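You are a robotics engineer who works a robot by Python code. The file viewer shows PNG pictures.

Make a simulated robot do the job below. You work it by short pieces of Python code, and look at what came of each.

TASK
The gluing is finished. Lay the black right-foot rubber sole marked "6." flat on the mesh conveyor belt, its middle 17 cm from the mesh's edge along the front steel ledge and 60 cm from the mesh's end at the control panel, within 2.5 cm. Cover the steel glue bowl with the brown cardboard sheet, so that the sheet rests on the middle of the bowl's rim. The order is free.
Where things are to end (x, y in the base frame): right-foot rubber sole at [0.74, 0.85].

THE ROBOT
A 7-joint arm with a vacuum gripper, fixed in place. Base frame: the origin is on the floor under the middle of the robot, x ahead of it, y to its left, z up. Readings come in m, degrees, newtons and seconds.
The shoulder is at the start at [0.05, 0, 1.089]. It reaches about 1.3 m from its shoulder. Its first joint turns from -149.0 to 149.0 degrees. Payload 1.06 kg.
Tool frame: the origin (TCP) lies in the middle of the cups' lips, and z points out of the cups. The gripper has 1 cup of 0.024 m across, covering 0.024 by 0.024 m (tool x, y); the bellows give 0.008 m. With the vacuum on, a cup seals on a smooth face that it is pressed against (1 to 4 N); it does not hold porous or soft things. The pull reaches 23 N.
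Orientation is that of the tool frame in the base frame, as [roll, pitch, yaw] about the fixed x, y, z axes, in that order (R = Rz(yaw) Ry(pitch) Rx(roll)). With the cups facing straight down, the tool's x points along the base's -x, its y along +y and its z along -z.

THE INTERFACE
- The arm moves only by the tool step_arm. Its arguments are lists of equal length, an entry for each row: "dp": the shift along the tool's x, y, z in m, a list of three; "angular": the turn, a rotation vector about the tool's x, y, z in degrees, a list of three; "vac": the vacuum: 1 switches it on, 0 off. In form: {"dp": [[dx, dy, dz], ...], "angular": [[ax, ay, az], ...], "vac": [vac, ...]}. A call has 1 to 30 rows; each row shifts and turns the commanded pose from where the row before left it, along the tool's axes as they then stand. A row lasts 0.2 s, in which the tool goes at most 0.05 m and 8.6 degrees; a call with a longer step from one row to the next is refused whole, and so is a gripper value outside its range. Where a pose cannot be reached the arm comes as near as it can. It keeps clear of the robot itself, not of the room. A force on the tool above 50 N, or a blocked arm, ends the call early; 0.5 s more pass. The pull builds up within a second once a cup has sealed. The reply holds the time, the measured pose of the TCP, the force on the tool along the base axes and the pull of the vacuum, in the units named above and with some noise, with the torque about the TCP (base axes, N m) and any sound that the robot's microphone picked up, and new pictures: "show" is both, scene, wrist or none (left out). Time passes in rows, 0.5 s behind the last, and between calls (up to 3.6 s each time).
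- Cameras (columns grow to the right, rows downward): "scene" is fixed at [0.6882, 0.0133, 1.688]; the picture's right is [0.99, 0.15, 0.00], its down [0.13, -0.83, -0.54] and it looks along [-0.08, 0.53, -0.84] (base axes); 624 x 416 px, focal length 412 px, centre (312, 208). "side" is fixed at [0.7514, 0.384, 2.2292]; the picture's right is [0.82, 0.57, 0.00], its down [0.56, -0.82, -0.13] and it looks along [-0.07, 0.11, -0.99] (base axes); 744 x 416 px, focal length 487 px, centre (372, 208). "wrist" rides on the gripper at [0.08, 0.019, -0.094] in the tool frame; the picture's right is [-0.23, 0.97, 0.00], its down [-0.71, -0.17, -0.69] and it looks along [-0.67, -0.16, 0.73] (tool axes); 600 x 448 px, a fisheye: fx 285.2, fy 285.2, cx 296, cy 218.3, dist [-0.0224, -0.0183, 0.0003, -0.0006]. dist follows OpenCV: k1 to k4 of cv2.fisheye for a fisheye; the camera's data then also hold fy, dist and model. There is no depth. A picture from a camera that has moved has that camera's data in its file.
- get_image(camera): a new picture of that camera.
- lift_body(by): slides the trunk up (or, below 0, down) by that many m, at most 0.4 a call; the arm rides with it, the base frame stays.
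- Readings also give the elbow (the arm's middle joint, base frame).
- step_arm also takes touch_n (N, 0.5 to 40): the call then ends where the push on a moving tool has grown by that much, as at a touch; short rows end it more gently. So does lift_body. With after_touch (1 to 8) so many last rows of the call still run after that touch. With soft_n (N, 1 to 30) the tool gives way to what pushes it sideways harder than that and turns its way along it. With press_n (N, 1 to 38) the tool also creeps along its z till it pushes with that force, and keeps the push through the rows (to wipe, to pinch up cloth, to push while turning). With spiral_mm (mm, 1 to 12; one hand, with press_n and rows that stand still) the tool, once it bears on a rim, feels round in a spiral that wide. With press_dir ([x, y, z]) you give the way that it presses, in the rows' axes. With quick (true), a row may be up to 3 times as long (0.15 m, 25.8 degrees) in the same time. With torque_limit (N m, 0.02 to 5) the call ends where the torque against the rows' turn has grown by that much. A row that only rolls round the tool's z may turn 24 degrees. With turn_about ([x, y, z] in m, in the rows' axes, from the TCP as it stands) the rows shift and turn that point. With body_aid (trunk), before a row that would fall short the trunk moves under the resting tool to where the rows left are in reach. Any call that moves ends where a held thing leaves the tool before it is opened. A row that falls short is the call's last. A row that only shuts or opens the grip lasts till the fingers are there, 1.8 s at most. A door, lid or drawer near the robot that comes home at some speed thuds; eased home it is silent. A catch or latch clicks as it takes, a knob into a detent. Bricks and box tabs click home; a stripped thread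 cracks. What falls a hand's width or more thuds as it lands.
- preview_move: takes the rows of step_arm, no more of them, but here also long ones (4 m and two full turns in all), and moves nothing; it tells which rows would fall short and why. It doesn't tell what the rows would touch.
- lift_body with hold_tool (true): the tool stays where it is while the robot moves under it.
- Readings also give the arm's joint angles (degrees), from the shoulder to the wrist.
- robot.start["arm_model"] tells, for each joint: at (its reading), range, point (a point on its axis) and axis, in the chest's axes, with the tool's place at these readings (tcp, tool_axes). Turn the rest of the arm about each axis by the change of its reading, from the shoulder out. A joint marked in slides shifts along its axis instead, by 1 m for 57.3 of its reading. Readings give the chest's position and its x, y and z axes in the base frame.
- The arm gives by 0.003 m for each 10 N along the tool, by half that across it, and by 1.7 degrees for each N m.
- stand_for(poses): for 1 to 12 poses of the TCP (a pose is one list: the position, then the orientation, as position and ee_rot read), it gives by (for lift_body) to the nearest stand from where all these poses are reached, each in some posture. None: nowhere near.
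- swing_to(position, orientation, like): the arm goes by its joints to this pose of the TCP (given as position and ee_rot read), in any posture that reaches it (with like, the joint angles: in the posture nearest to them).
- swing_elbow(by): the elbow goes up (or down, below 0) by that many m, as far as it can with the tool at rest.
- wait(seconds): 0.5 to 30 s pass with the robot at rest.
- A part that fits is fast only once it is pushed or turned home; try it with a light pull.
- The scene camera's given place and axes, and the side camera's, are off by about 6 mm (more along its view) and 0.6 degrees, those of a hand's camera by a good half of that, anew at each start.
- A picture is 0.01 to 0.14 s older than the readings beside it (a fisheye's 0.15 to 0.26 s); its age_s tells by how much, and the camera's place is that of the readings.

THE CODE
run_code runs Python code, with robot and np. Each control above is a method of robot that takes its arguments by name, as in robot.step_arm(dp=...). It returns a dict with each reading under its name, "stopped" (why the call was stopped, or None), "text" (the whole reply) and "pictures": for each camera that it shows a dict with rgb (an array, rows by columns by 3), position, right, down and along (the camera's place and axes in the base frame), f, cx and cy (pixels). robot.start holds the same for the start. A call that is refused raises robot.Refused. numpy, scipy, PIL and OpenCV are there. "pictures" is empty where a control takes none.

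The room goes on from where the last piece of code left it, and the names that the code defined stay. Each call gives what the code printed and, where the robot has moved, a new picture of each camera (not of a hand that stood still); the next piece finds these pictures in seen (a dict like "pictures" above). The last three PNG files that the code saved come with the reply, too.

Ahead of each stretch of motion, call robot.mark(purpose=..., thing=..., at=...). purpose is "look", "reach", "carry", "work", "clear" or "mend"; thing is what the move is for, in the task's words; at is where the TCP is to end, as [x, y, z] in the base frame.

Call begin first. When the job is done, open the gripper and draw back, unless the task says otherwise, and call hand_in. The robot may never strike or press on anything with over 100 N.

Request:
begin()

```text
The code runs in /workdir/runs/start0.
clock: 0.0
position: [0.1842, 0.7377, 1.0124]
ee_rot: [180.0, -0.1, 180.0]
ft_force: [-0.3, -0.4, 0.4]
torque: [0.02, -0.01, 0.04]
pull: 0.1
joint angles: [-79.6, 98.8, 8.4, 7.5, 0.0, -98.8, 79.6]
elbow: [0.1661, 0.6384, 1.19]
trunk travel left (down, up): [-0.584, 0.126]
chest position: [-0.0002, 0.0001, 1.0904]
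chest axes: [[1.0, 0.0004, 0.0001], [-0.0004, 1.0, -0.0002], [-0.0001, 0.0002, 1.0]]
at 0 s; pictures: scene, wrist, side
```

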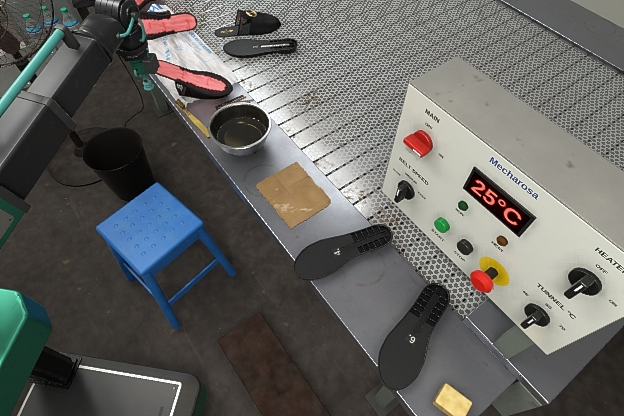

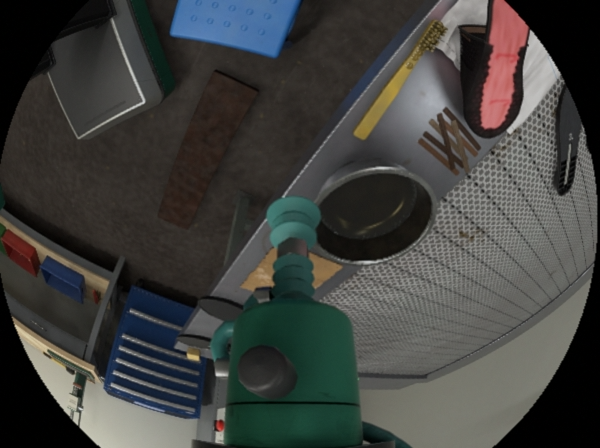

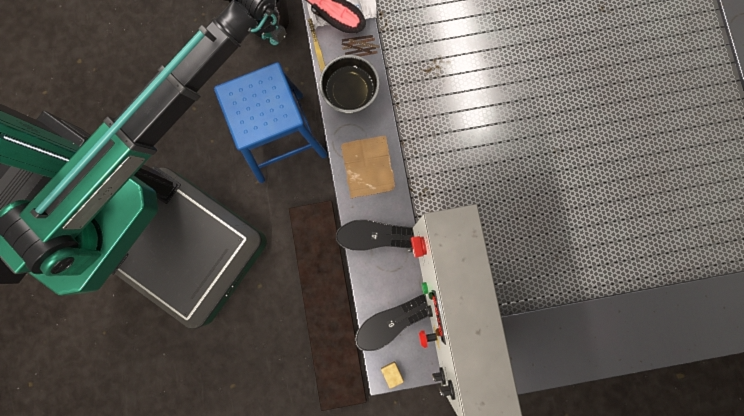

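```python
from PIL import Image
import cv2, json
print(robot.start.keys())
P0=robot.start['pictures']
for k,v in P0.items():
    print(k,{a:(b if a!='rgb' else b.shape) for a,b in v.items()})
print(robot.start['arm_model'])
def crop(img,x0,y0,x1,y1,s,name):
    c=cv2.resize(img[y0:y1,x0:x1],None,fx=s,fy=s,interpolation=cv2.INTER_CUBIC)
    Image.fromarray(c).save(name)
crop(P0['scene']['rgb'],280,200,480,416,5,'a.png')
crop(P0['side']['rgb'],320,200,460,400,6,'b.png')
crop(P0['scene']['rgb'],120,0,360,240,4,'c.png')
```

```text
dict_keys(['stopped', 'text', 'clock', 'position', 'ee_rot', 'ft_force', 'torque', 'pull', 'joint angles', 'elbow', 'trunk travel left (down, up)', 'chest position', 'chest axes', 'pictures', 'arm_model'])
scene {'position': array([0.6882, 0.0133, 1.688 ]), 'right': array([0.9887, 0.1502, 0.    ]), 'down': array([ 0.1267, -0.8343, -0.5366]), 'along': array([-0.0806,  0.5305, -0.8439]), 'f': 411.6, 'cx': 312.0, 'cy': 208.0, 'age_s': 0.038, 'rgb': (416, 624, 3)}
wrist {'position': array([0.1062, 0.7556, 1.1065]), 'right': array([ 2.335e-01,  9.723e-01, -8.000e-04]), 'down': array([ 0.7077, -0.1694,  0.686 ]), 'along': array([ 0.6668, -0.1608, -0.7277]), 'f': 285.2, 'cx': 296.0, 'cy': 218.3, 'fy': 285.2, 'dist': array([-0.0224, -0.0183,  0.0003, -0.0006]), 'model': 'fisheye', 'age_s': 0.231, 'rgb': (448, 600, 3)}
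side {'position': array([0.7514, 0.384 , 2.2292]), 'right': array([0.8229, 0.5682, 0.    ]), 'down': array([ 0.5635, -0.816 , -0.1286]), 'along': array([-0.0731,  0.1058, -0.9917]), 'f': 487.0, 'cx': 372.0, 'cy': 208.0, 'age_s': 0.052, 'rgb': (416, 744, 3)}
{'at': [-79.6, 98.77, 8.45, 7.47, 0.0, -98.77, 79.58], 'range': [[-147.0, 147.0], [38.0, 138.0], [0.0, 18.0], [0.0, 18.0], [-164.0, 164.0], [-115.0, 115.0], [-172.0, 172.0]], 'point': [[0.0501, -0.0002, -0.1299], [0.0501, -0.0002, 0.0001], [0.1406, 0.4931, 0.0775], [0.1674, 0.6392, 0.1005], [0.1674, 0.6392, 0.1005], [0.1853, 0.7364, 0.1157], [0.1853, 0.7364, 0.0507]], 'axis': [[-0.0001, 0.0002, -1.0], [0.9836, -0.1805, -0.0001], [0.1784, 0.972, 0.1526], [0.1784, 0.972, 0.1526], [0.1784, 0.972, 0.1526], [0.9836, -0.1805, -0.0001], [0.0, 0.0002, -1.0]], 'slides': [False, False, True, True, False, False, False], 'tcp': [0.1853, 0.7364, -0.0773], 'tool_axes': [[-1.0, -0.0004, 0.0], [-0.0004, 1.0, 0.0002], [0.0, 0.0002, -1.0]]}
at 0 s; pictures: a.png, b.png, c.png
```

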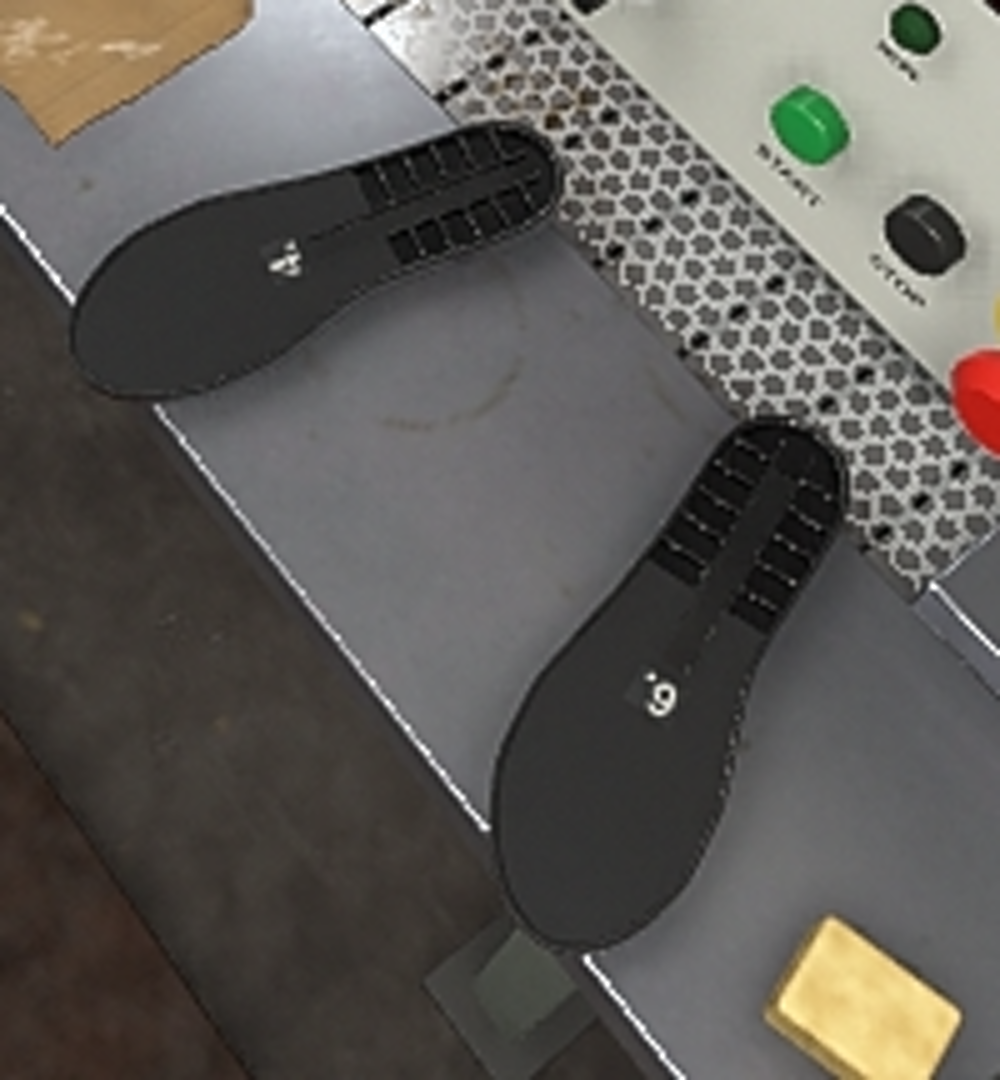

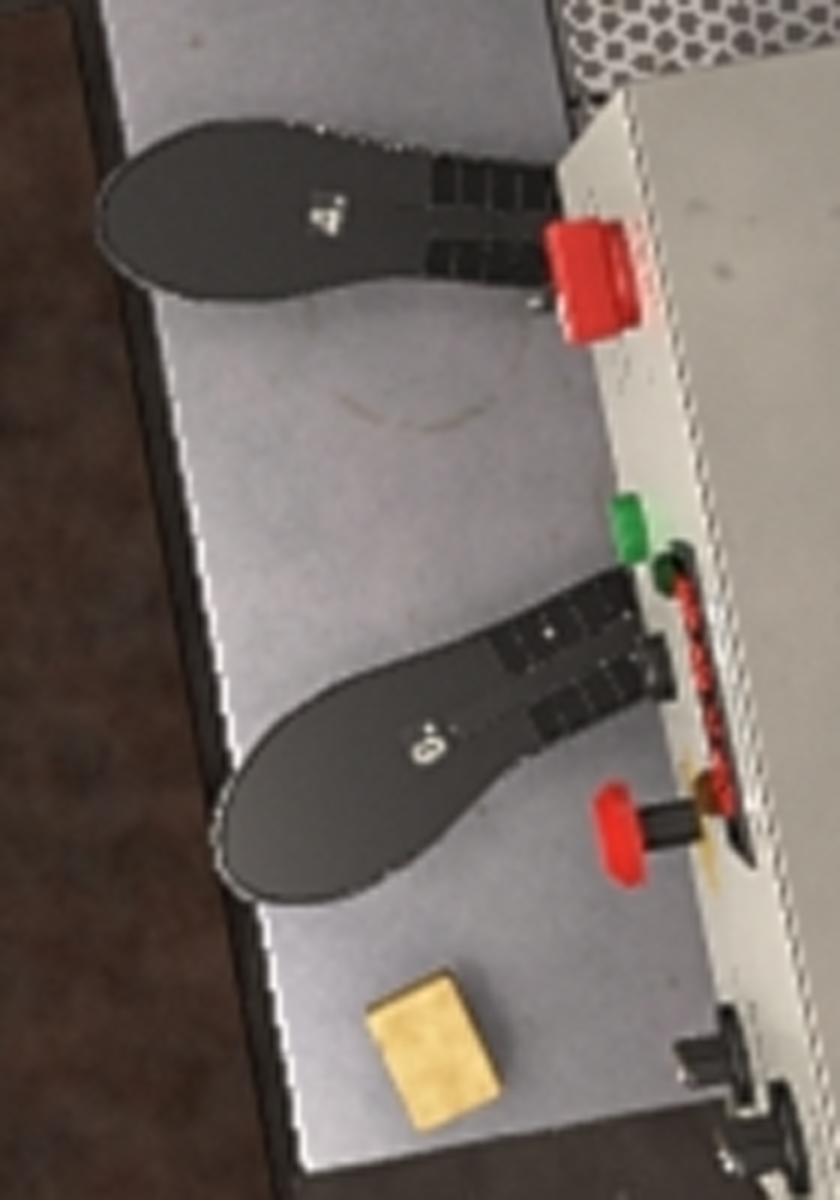

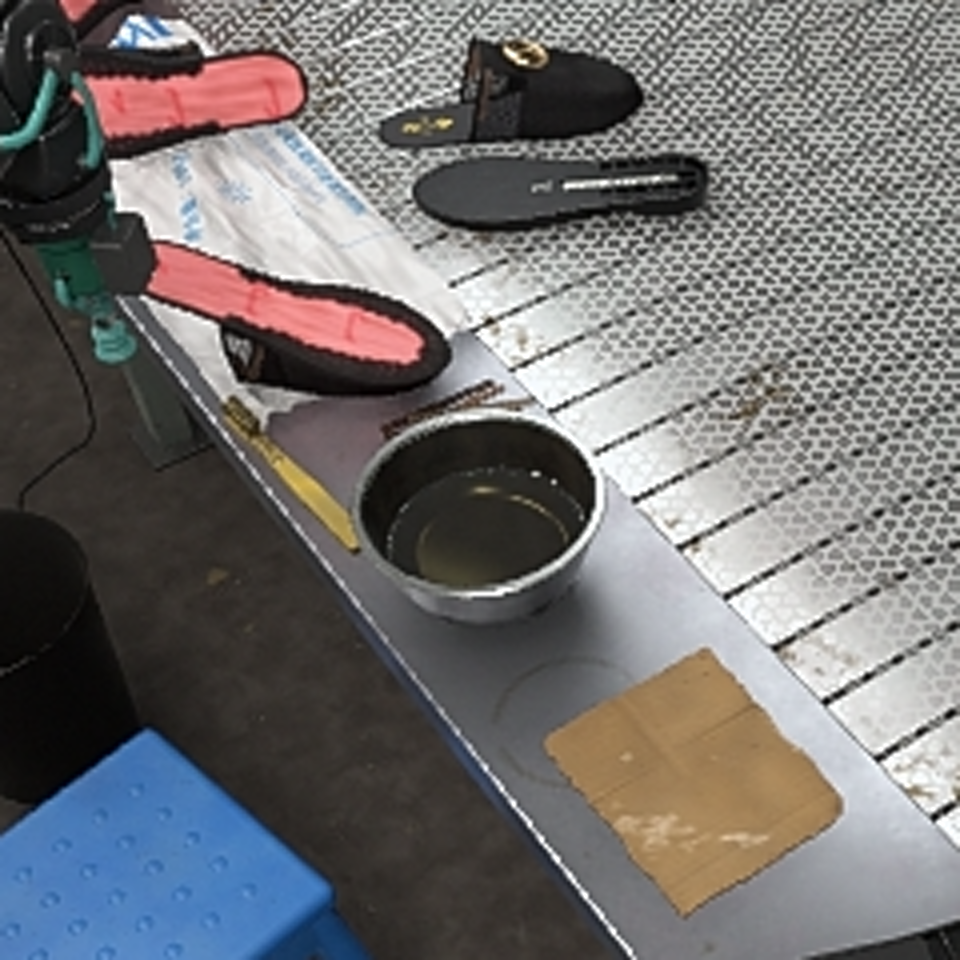

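```python
def ray(c,u,v):
    if c.get('model')=='fisheye':
        K=np.array([[c['f'],0,c['cx']],[0,c['fy'],c['cy']],[0,0,1]])
        xd=(u-c['cx'])/c['f']; yd=(v-c['cy'])/c['fy']; rd=np.hypot(xd,yd); th=rd; k=c['dist']
        for _ in range(30):
            th=th-(th*(1+k[0]*th**2+k[1]*th**4+k[2]*th**6+k[3]*th**8)-rd)/(1+3*k[0]*th**2+5*k[1]*th**4+7*k[2]*th**6+9*k[3]*th**8)
        s=np.sin(th)/max(rd,1e-9)
        d=xd*s*c['right']+yd*s*c['down']+np.cos(th)*c['along']
    else:
        d=(u-c['cx'])/c['f']*c['right']+(v-c['cy'])/c['f']*c['down']+c['along']
    return np.array(c['position']),d/np.linalg.norm(d)
def proj(c,p):
    q=np.array(p)-c['position']; x,y,z=q@c['right'],q@c['down'],q@c['along']
    if c.get('model')=='fisheye':
        r=np.hypot(x,y); th=np.arctan2(r,z); k=c['dist']
        td=th*(1+k[0]*th**2+k[1]*th**4+k[2]*th**6+k[3]*th**8)
        return np.array([c['cx']+c['f']*td*x/r,c['cy']+c['fy']*td*y/r])
    return np.array([c['cx']+c['f']*x/z,c['cy']+c['f']*y/z])
def onz(c,u,v,z):
    o,d=ray(c,u,v); return o+d*(z-o[2])/d[2]
def tri(*obs):
    A=np.zeros((3,3));b=np.zeros(3);R=[]
    for c,u,v in obs:
        o,d=ray(c,u,v);M=np.eye(3)-np.outer(d,d);A+=M;b+=M@o;R.append((o,M))
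    p=np.linalg.solve(A,b)
    return p.round(4),[round(float(np.linalg.norm(M@(p-o))),4) for o,M in R]
def avgimg(cam,n=8):
    L=[robot.get_image(camera=cam)['pictures'][cam] for _ in range(n)]
    c=dict(L[0]); c['rgb']=np.mean([l['rgb'] for l in L],0).round().astype(np.uint8); return c
S=avgimg('scene');D=avgimg('side');W=avgimg('wrist')
def gcrop(img,x0,y0,x1,y1,s,name,step=10,pts=()):
    c=cv2.resize(np.ascontiguousarray(img[y0:y1,x0:x1]),None,fx=s,fy=s,interpolation=cv2.INTER_CUBIC)
    for x in range((x0//step+1)*step,x1,step):
        X=int((x-x0+.5)*s); cv2.line(c,(X,0),(X,8),(255,255,0),1); cv2.putText(c,str(x),(X-12,20),0,.35,(255,255,0),1)
    for y in range((y0//step+1)*step,y1,step):
        Y=int((y-y0+.5)*s); cv2.line(c,(0,Y),(8,Y),(255,255,0),1); cv2.putText(c,str(y),(10,Y+4),0,.35,(255,255,0),1)
    for p in pts:
        cv2.circle(c,(int(round((p[0]-x0+.5)*s)),int(round((p[1]-y0+.5)*s))),2,(0,255,0),-1)
    Image.fromarray(c).save(name)
gcrop(S['rgb'],195,90,345,240,7,'a.png')
gcrop(D['rgb'],300,45,450,205,7,'b.png')
gcrop(W['rgb'],200,120,460,330,4,'c.png')
```

```text
at 0 s; pictures: a.png, b.png, c.png
```

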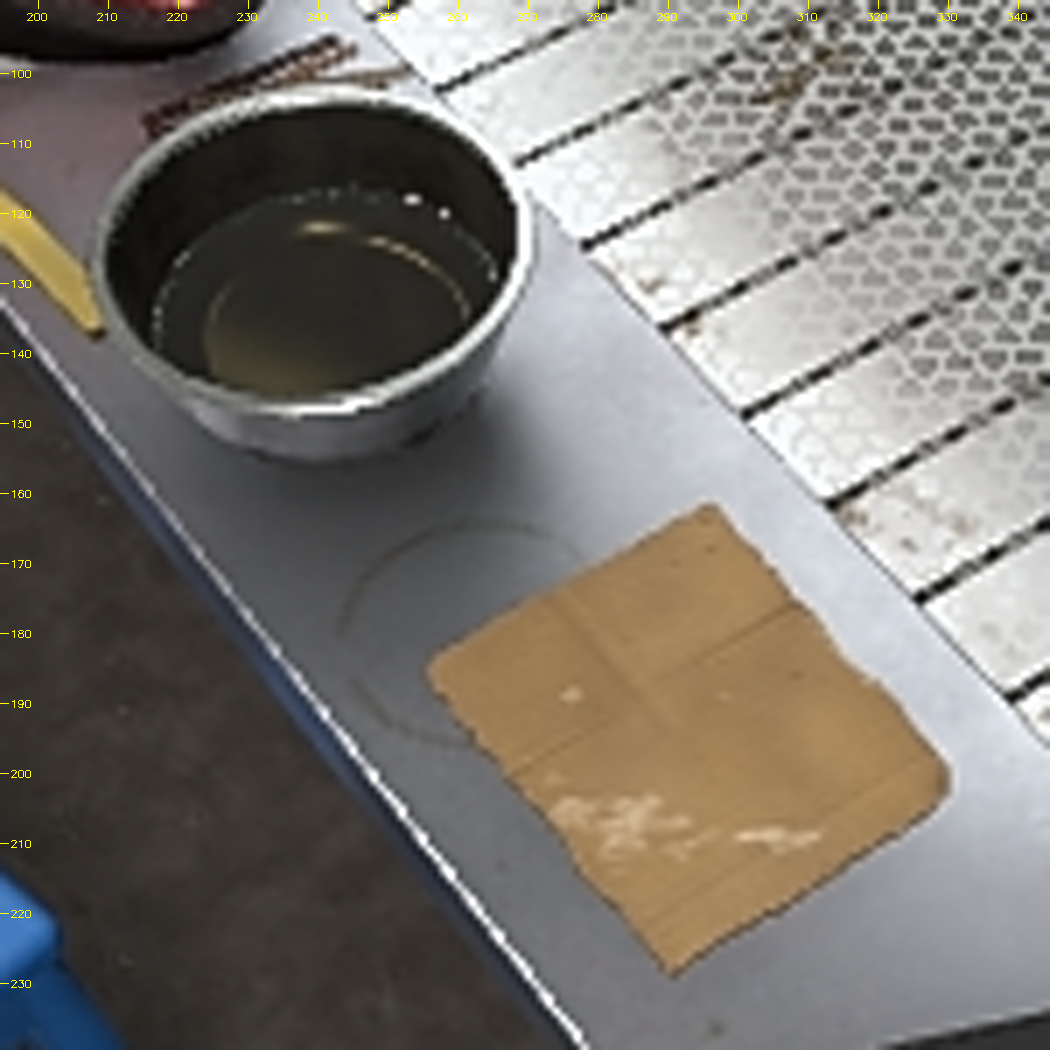

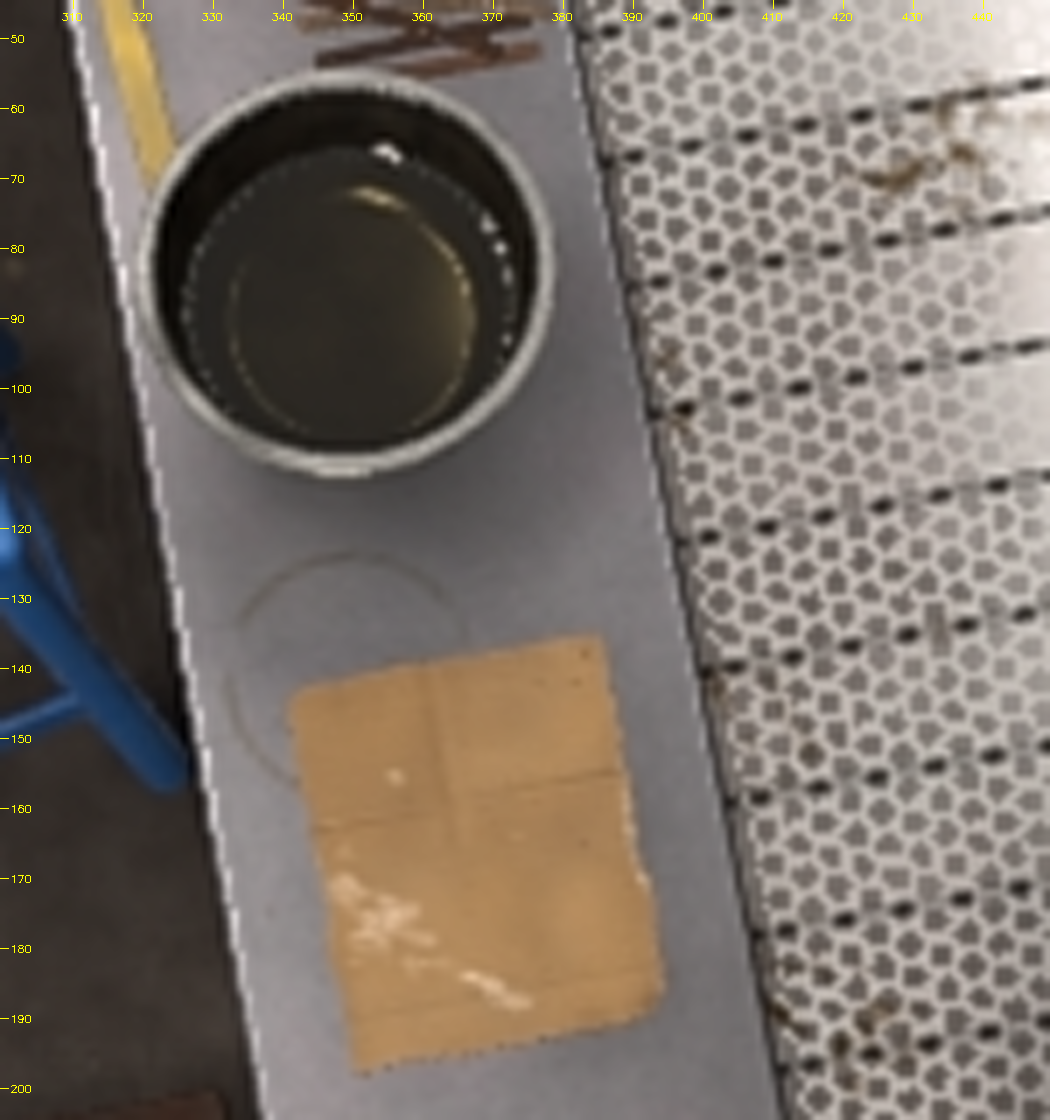

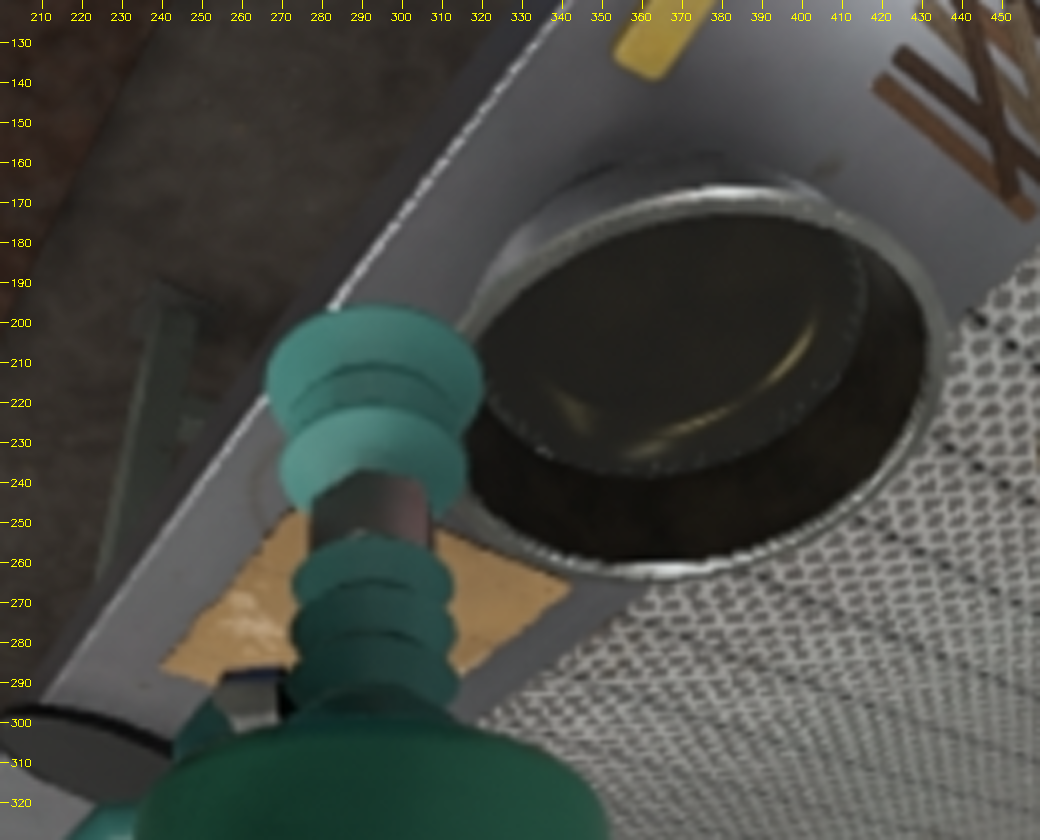

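```python
s=lambda X,Y:(S,195+X/7,90+Y/7)
d=lambda X,Y:(D,300+X/7,45+Y/7)
w=lambda X,Y:(W,200+X/4,120+Y/4)
print('c1',tri(s(670,977),d(355,1077)),tri(s(670,977),d(355,1077),w(158,667)))
print('c2',tri(s(714,501),d(603,634)),tri(s(714,501),d(603,634),w(574,589)))
print('c3',tri(s(423,665),d(289,693)))
print('c4',tri(s(953,790),d(665,1005)))
print('dot',tri(s(572,694),d(395,776)))
print('dot2',tri(s(711,549),d(585,653)))
gcrop(S['rgb'],340,260,500,416,7,'a.png')
gcrop(D['rgb'],330,260,490,416,7,'b.png')
gcrop(S['rgb'],370,40,624,370,3,'c.png',20)
```

```text
c1 (array([0.5633, 0.5274, 0.7518]), [0.0093, 0.0093]) (array([0.5678, 0.5198, 0.7791]), [0.0122, 0.0097, 0.0034])
c2 (array([0.5403, 0.7544, 0.7499]), [0.0088, 0.0088]) (array([0.5457, 0.7411, 0.7797]), [0.0128, 0.0095, 0.0043])
c3 (array([0.4414, 0.6509, 0.7557]), [0.0091, 0.0091])
c4 (array([0.6564, 0.6339, 0.7387]), [0.0093, 0.0093])
dot (array([0.5016, 0.6476, 0.7529]), [0.0086, 0.0086])
dot2 (array([0.5371, 0.7489, 0.7243]), [0.0067, 0.0067])
at 0 s; pictures: a.png, b.png, c.png
```

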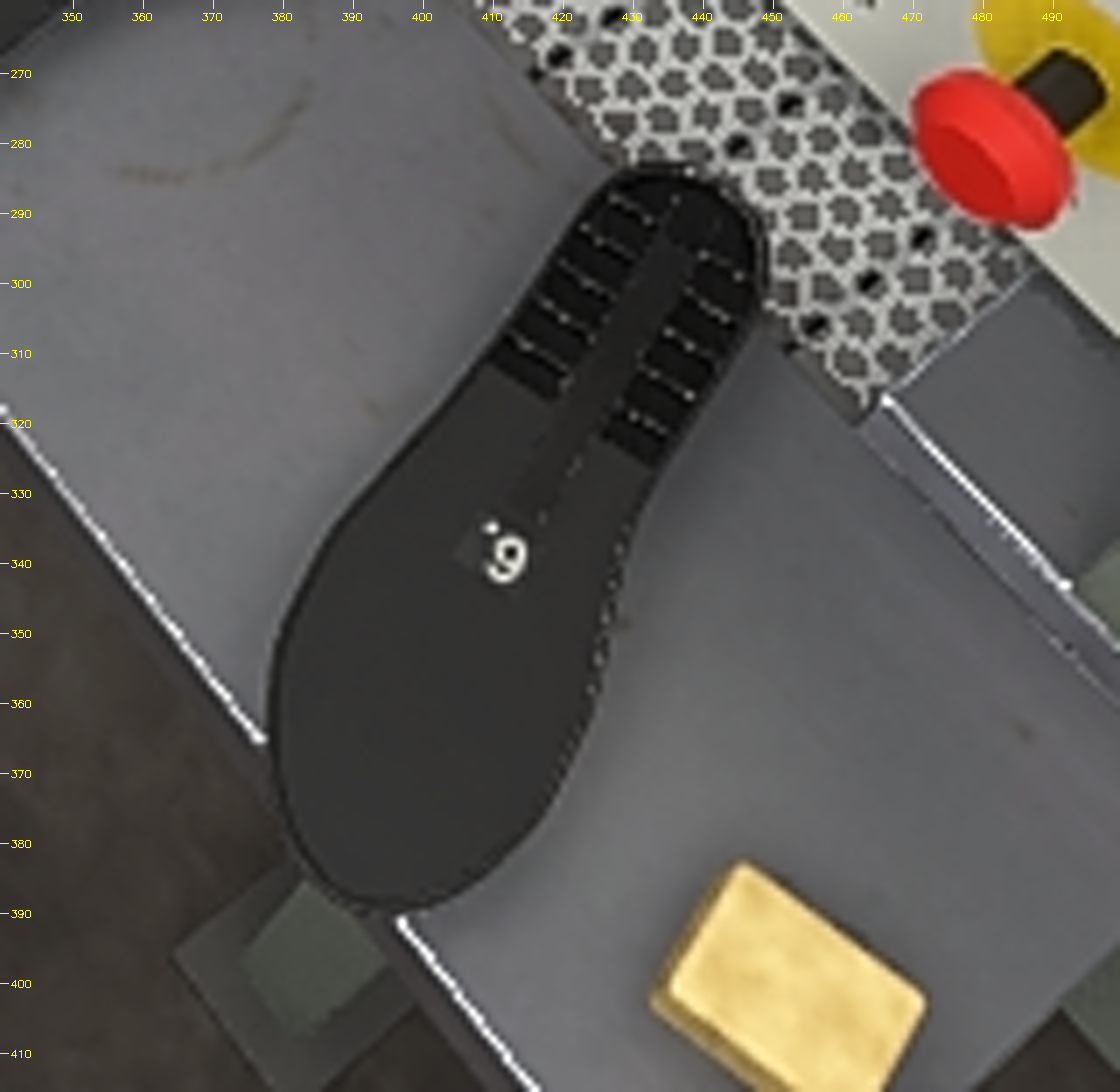

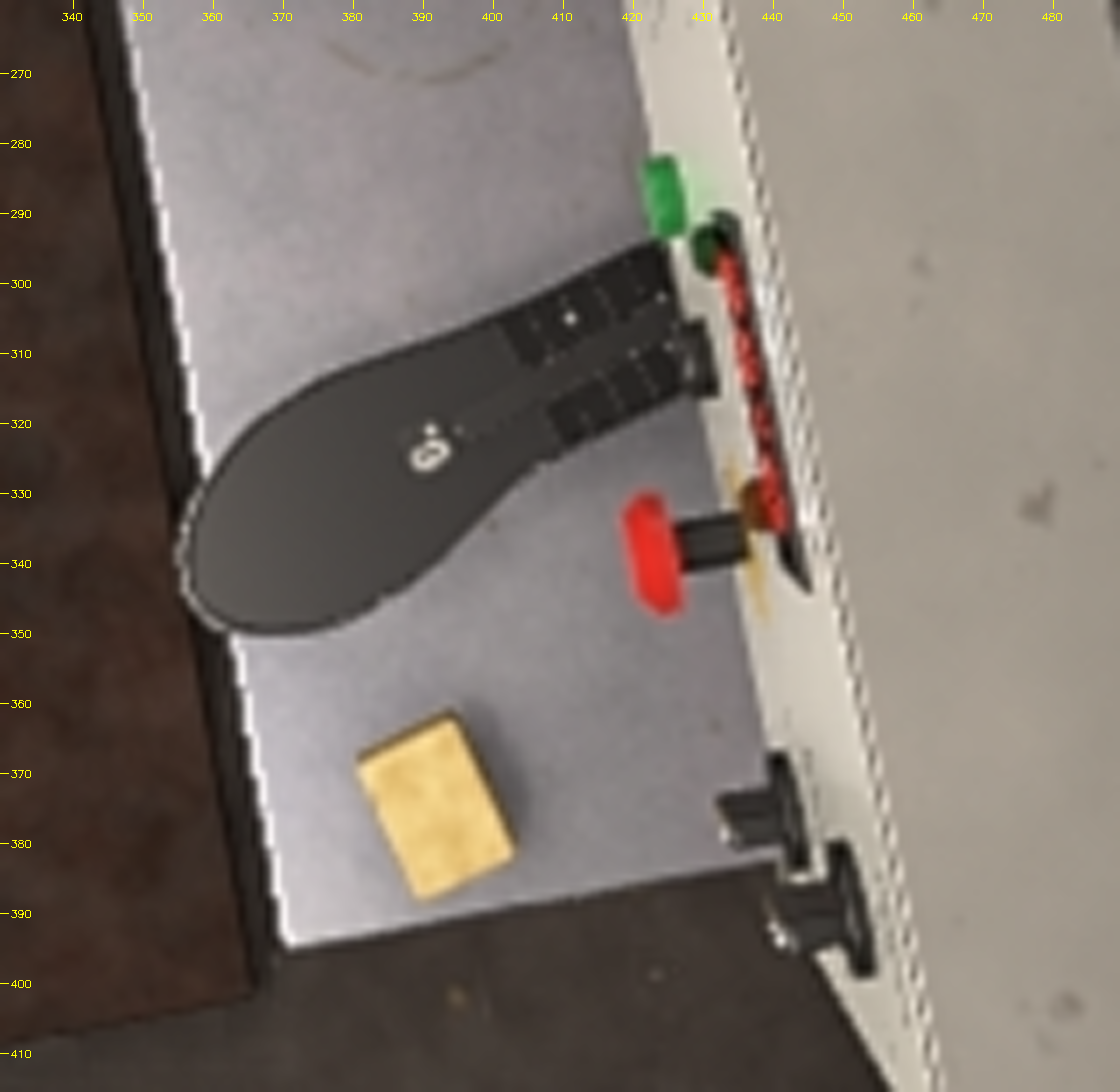

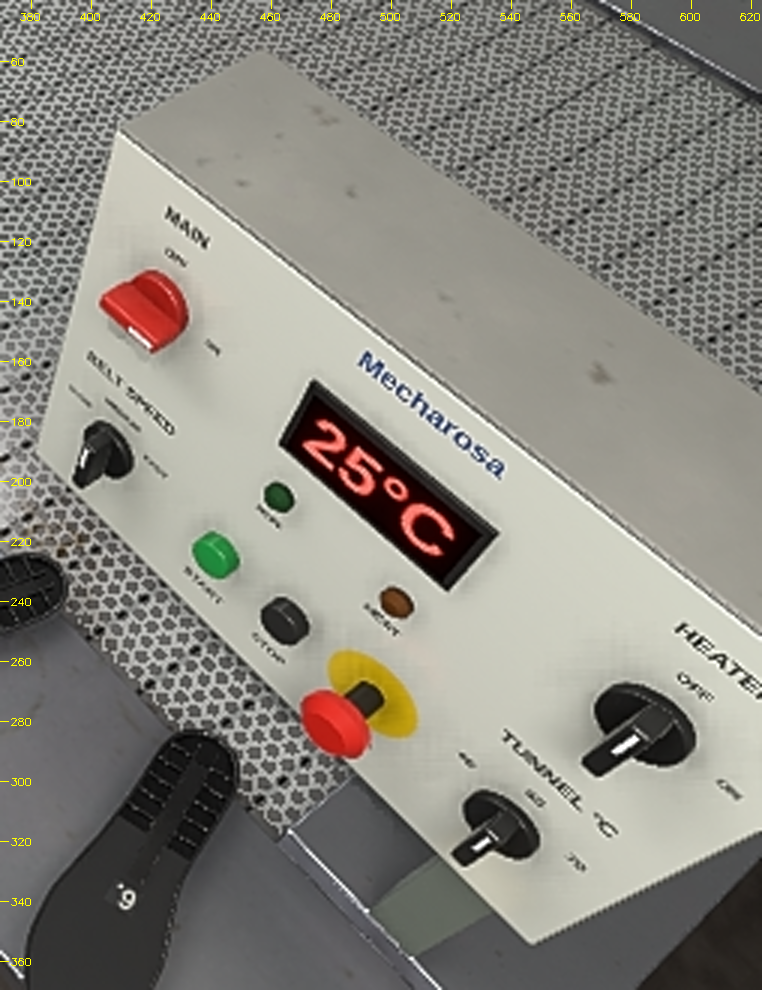

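```python
tcp0=np.array(robot.start['position'])
print(proj(S,tcp0),proj(D,tcp0),proj(W,tcp0))
gcrop(S['rgb'],110,30,260,150,8,'a.png',10,[proj(S,tcp0)-.5])
gcrop(D['rgb'],235,0,385,90,8,'b.png',10,[proj(D,tcp0)-.5])
gcrop(W['rgb'],330,0,600,270,4,'c.png',20)
```

```text
[150.88519109  81.54997384] [271.31957713  36.86760036] [298.04197259 203.70369882]
at 0 s; pictures: a.png, b.png, c.png
```

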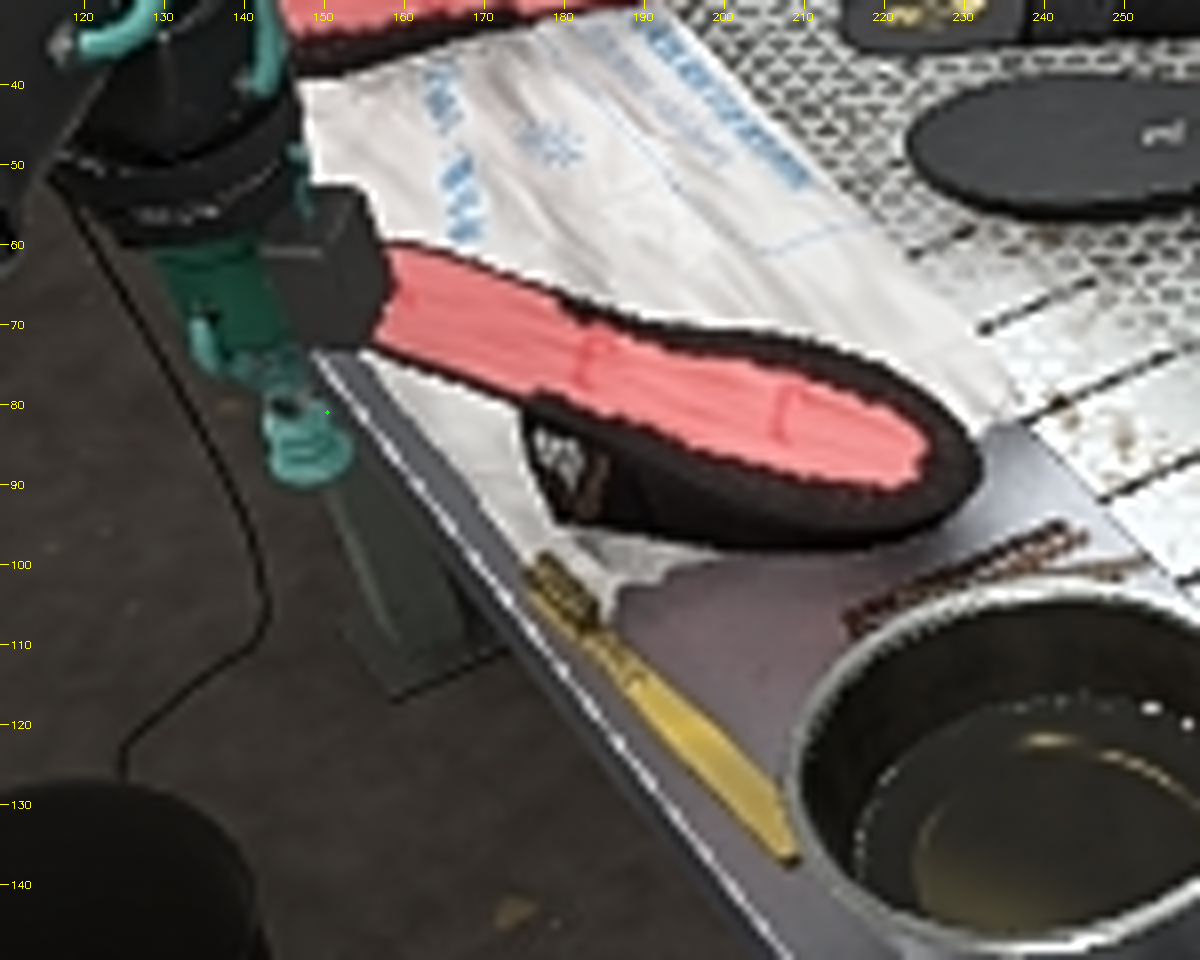

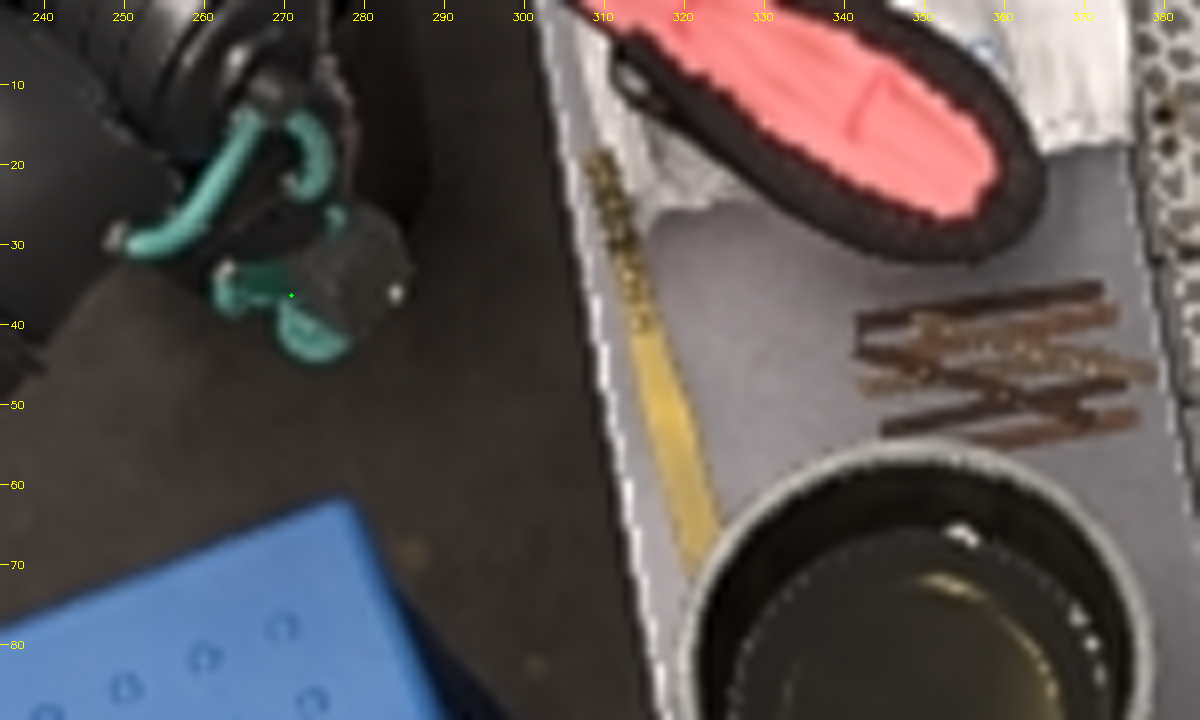

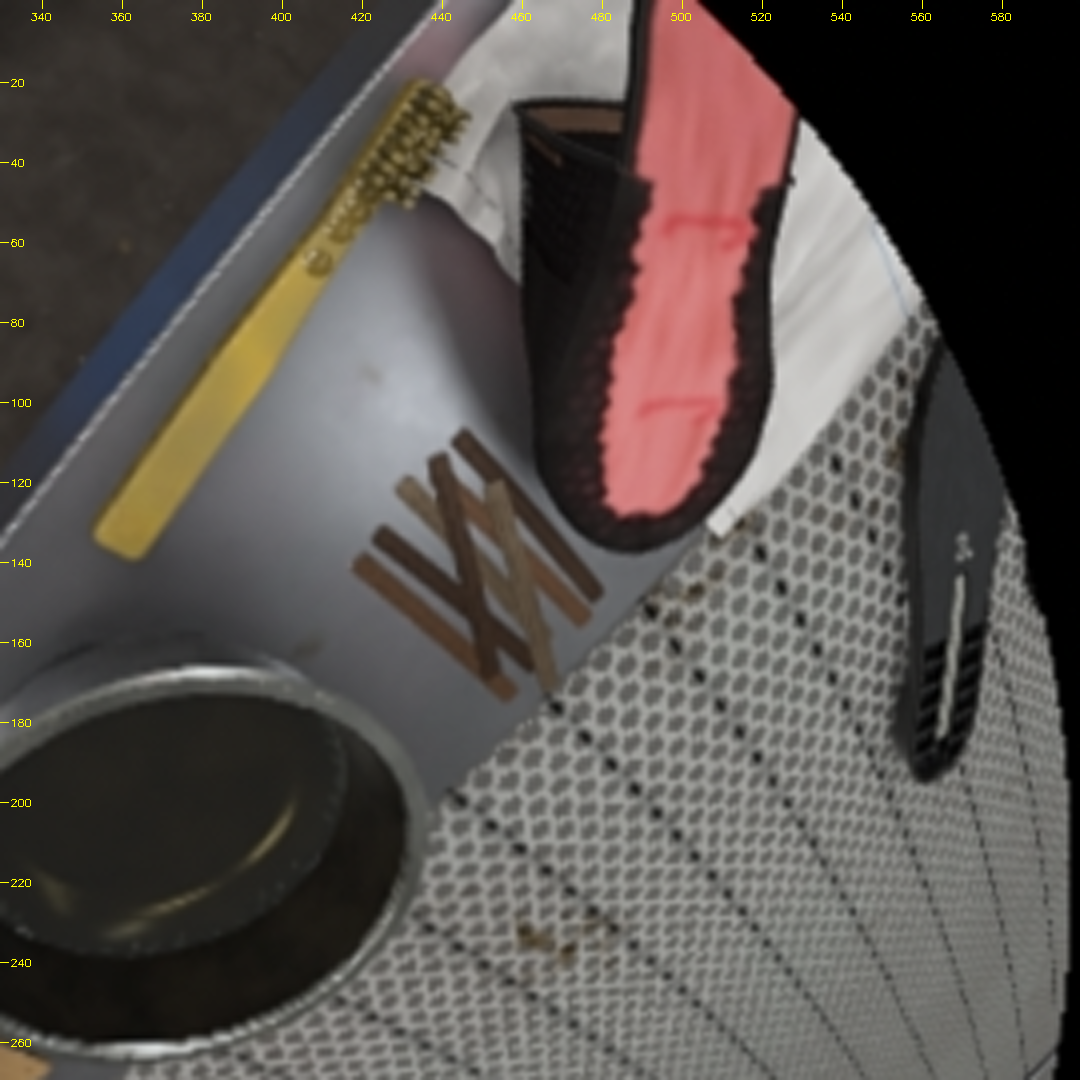

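```python
gcrop(S['rgb'],80,170,340,416,4,'d.png',20)
gcrop(D['rgb'],160,50,380,416,3,'e.png',20)
gcrop(W['rgb'],40,0,330,250,4,'f.png',20)
```

```text
at 0 s; pictures: d.png, e.png, f.png
```

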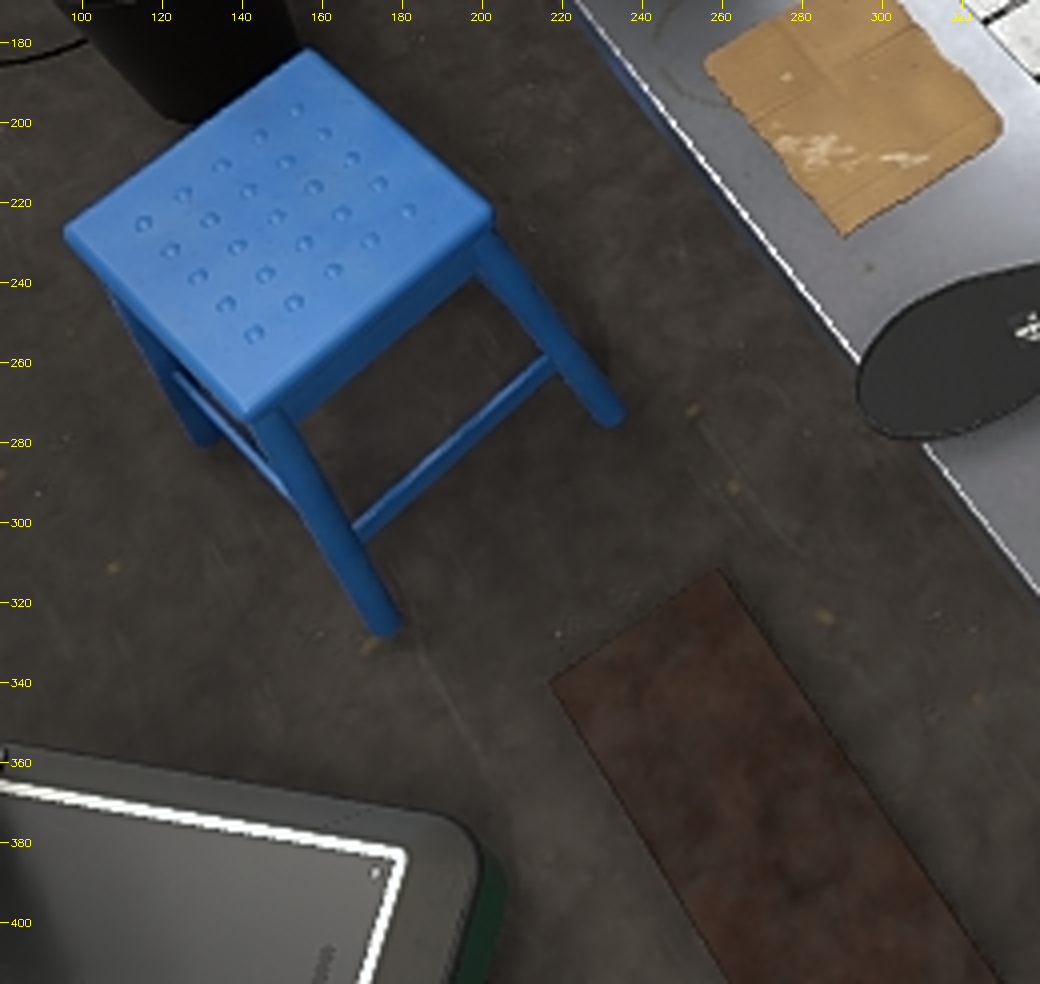

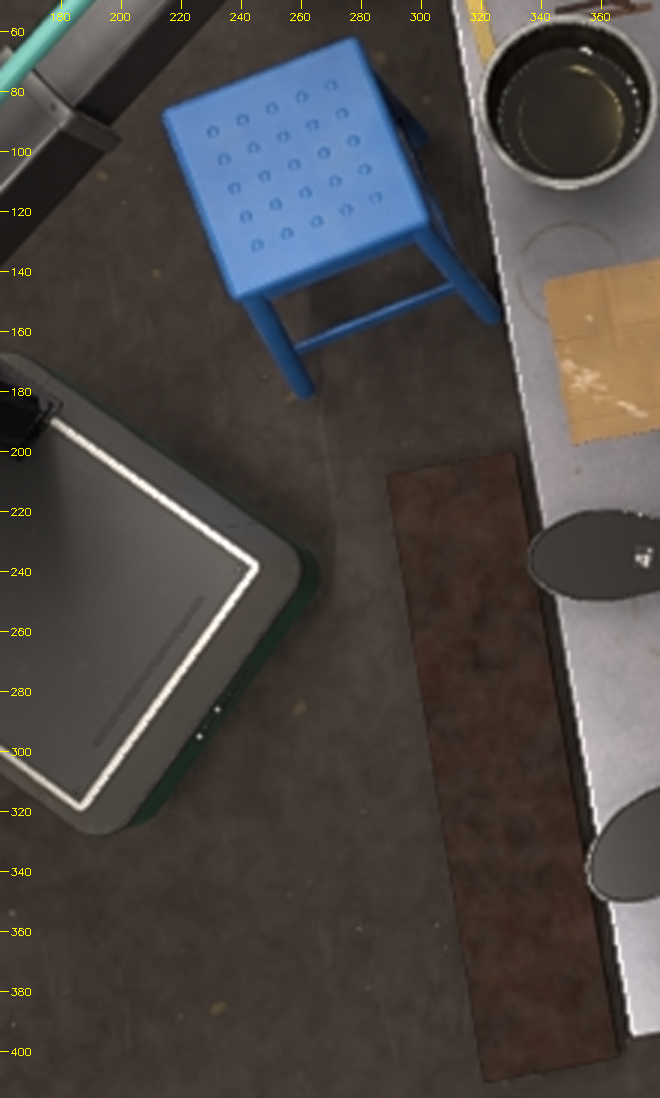

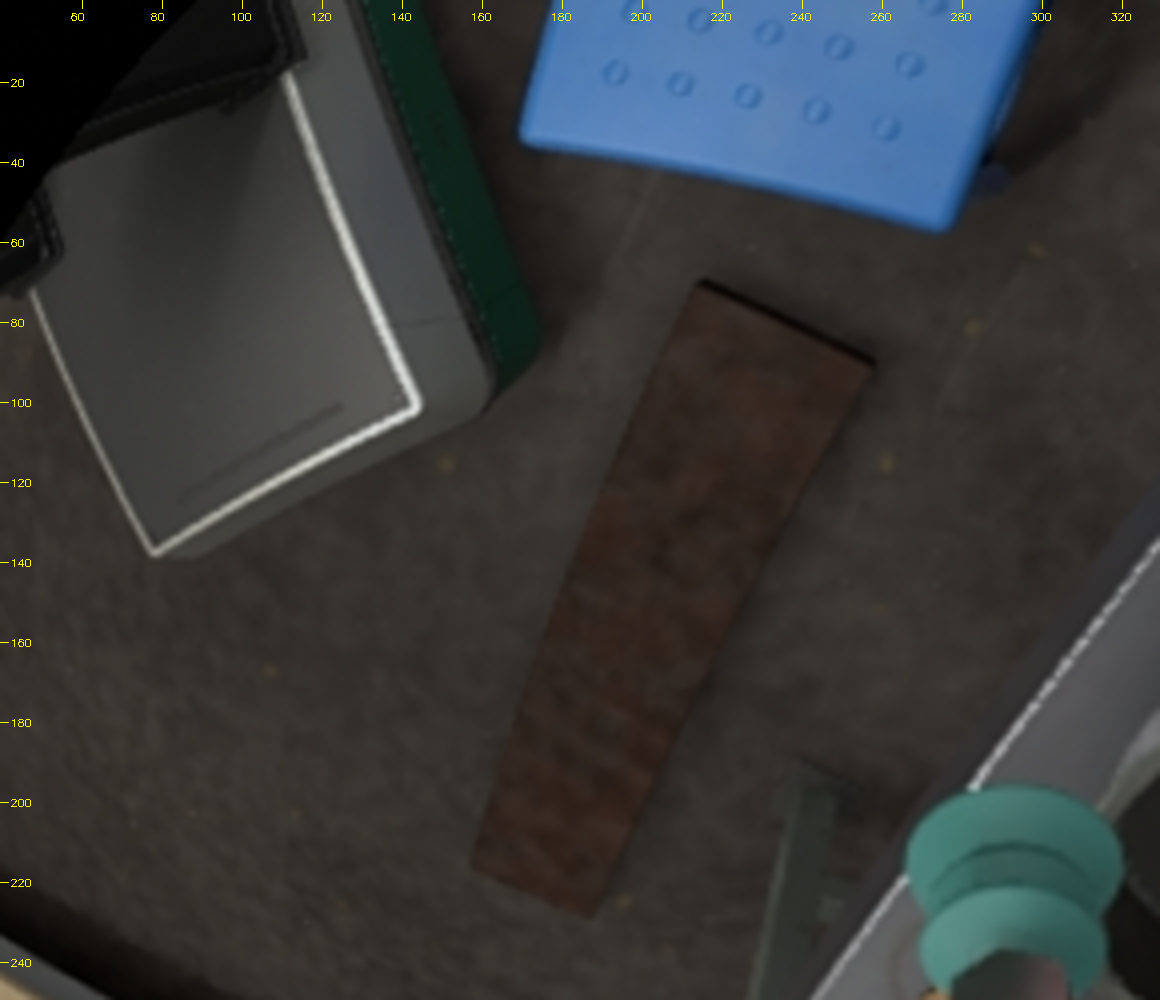

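```python
from scipy.optimize import least_squares
from scipy.spatial.transform import Rotation as Rot
L=[robot.get_image(camera='wrist') for _ in range(10)]
print(L[0].keys()); print(L[0]['text'])
print(np.array([l['pictures']['wrist']['position'] for l in L]))
print(np.array([l['pictures']['wrist']['along'] for l in L]))
gcrop(D['rgb'],400,190,560,416,5,'a.png',20)
gcrop(S['rgb'],280,200,410,290,8,'b.png',10)
gcrop(D['rgb'],325,190,445,280,8,'c.png',10)
```

```text
dict_keys(['stopped', 'text', 'taken', 'pictures'])
taken
[[0.1062 0.7556 1.1065]
 [0.1062 0.7556 1.1065]
 [0.1062 0.7556 1.1065]
 [0.1062 0.7556 1.1065]
 [0.1062 0.7556 1.1065]
 [0.1062 0.7556 1.1065]
 [0.1062 0.7556 1.1065]
 [0.1062 0.7556 1.1065]
 [0.1062 0.7556 1.1065]
 [0.1062 0.7556 1.1065]]
[[ 0.6668 -0.1608 -0.7277]
 [ 0.6668 -0.1608 -0.7277]
 [ 0.6668 -0.1608 -0.7277]
 [ 0.6668 -0.1608 -0.7277]
 [ 0.6668 -0.1608 -0.7277]
 [ 0.6668 -0.1608 -0.7277]
 [ 0.6668 -0.1608 -0.7277]
 [ 0.6668 -0.1608 -0.7277]
 [ 0.6668 -0.1608 -0.7277]
 [ 0.6668 -0.1608 -0.7277]]
at 0 s; pictures: a.png, b.png, c.png
```

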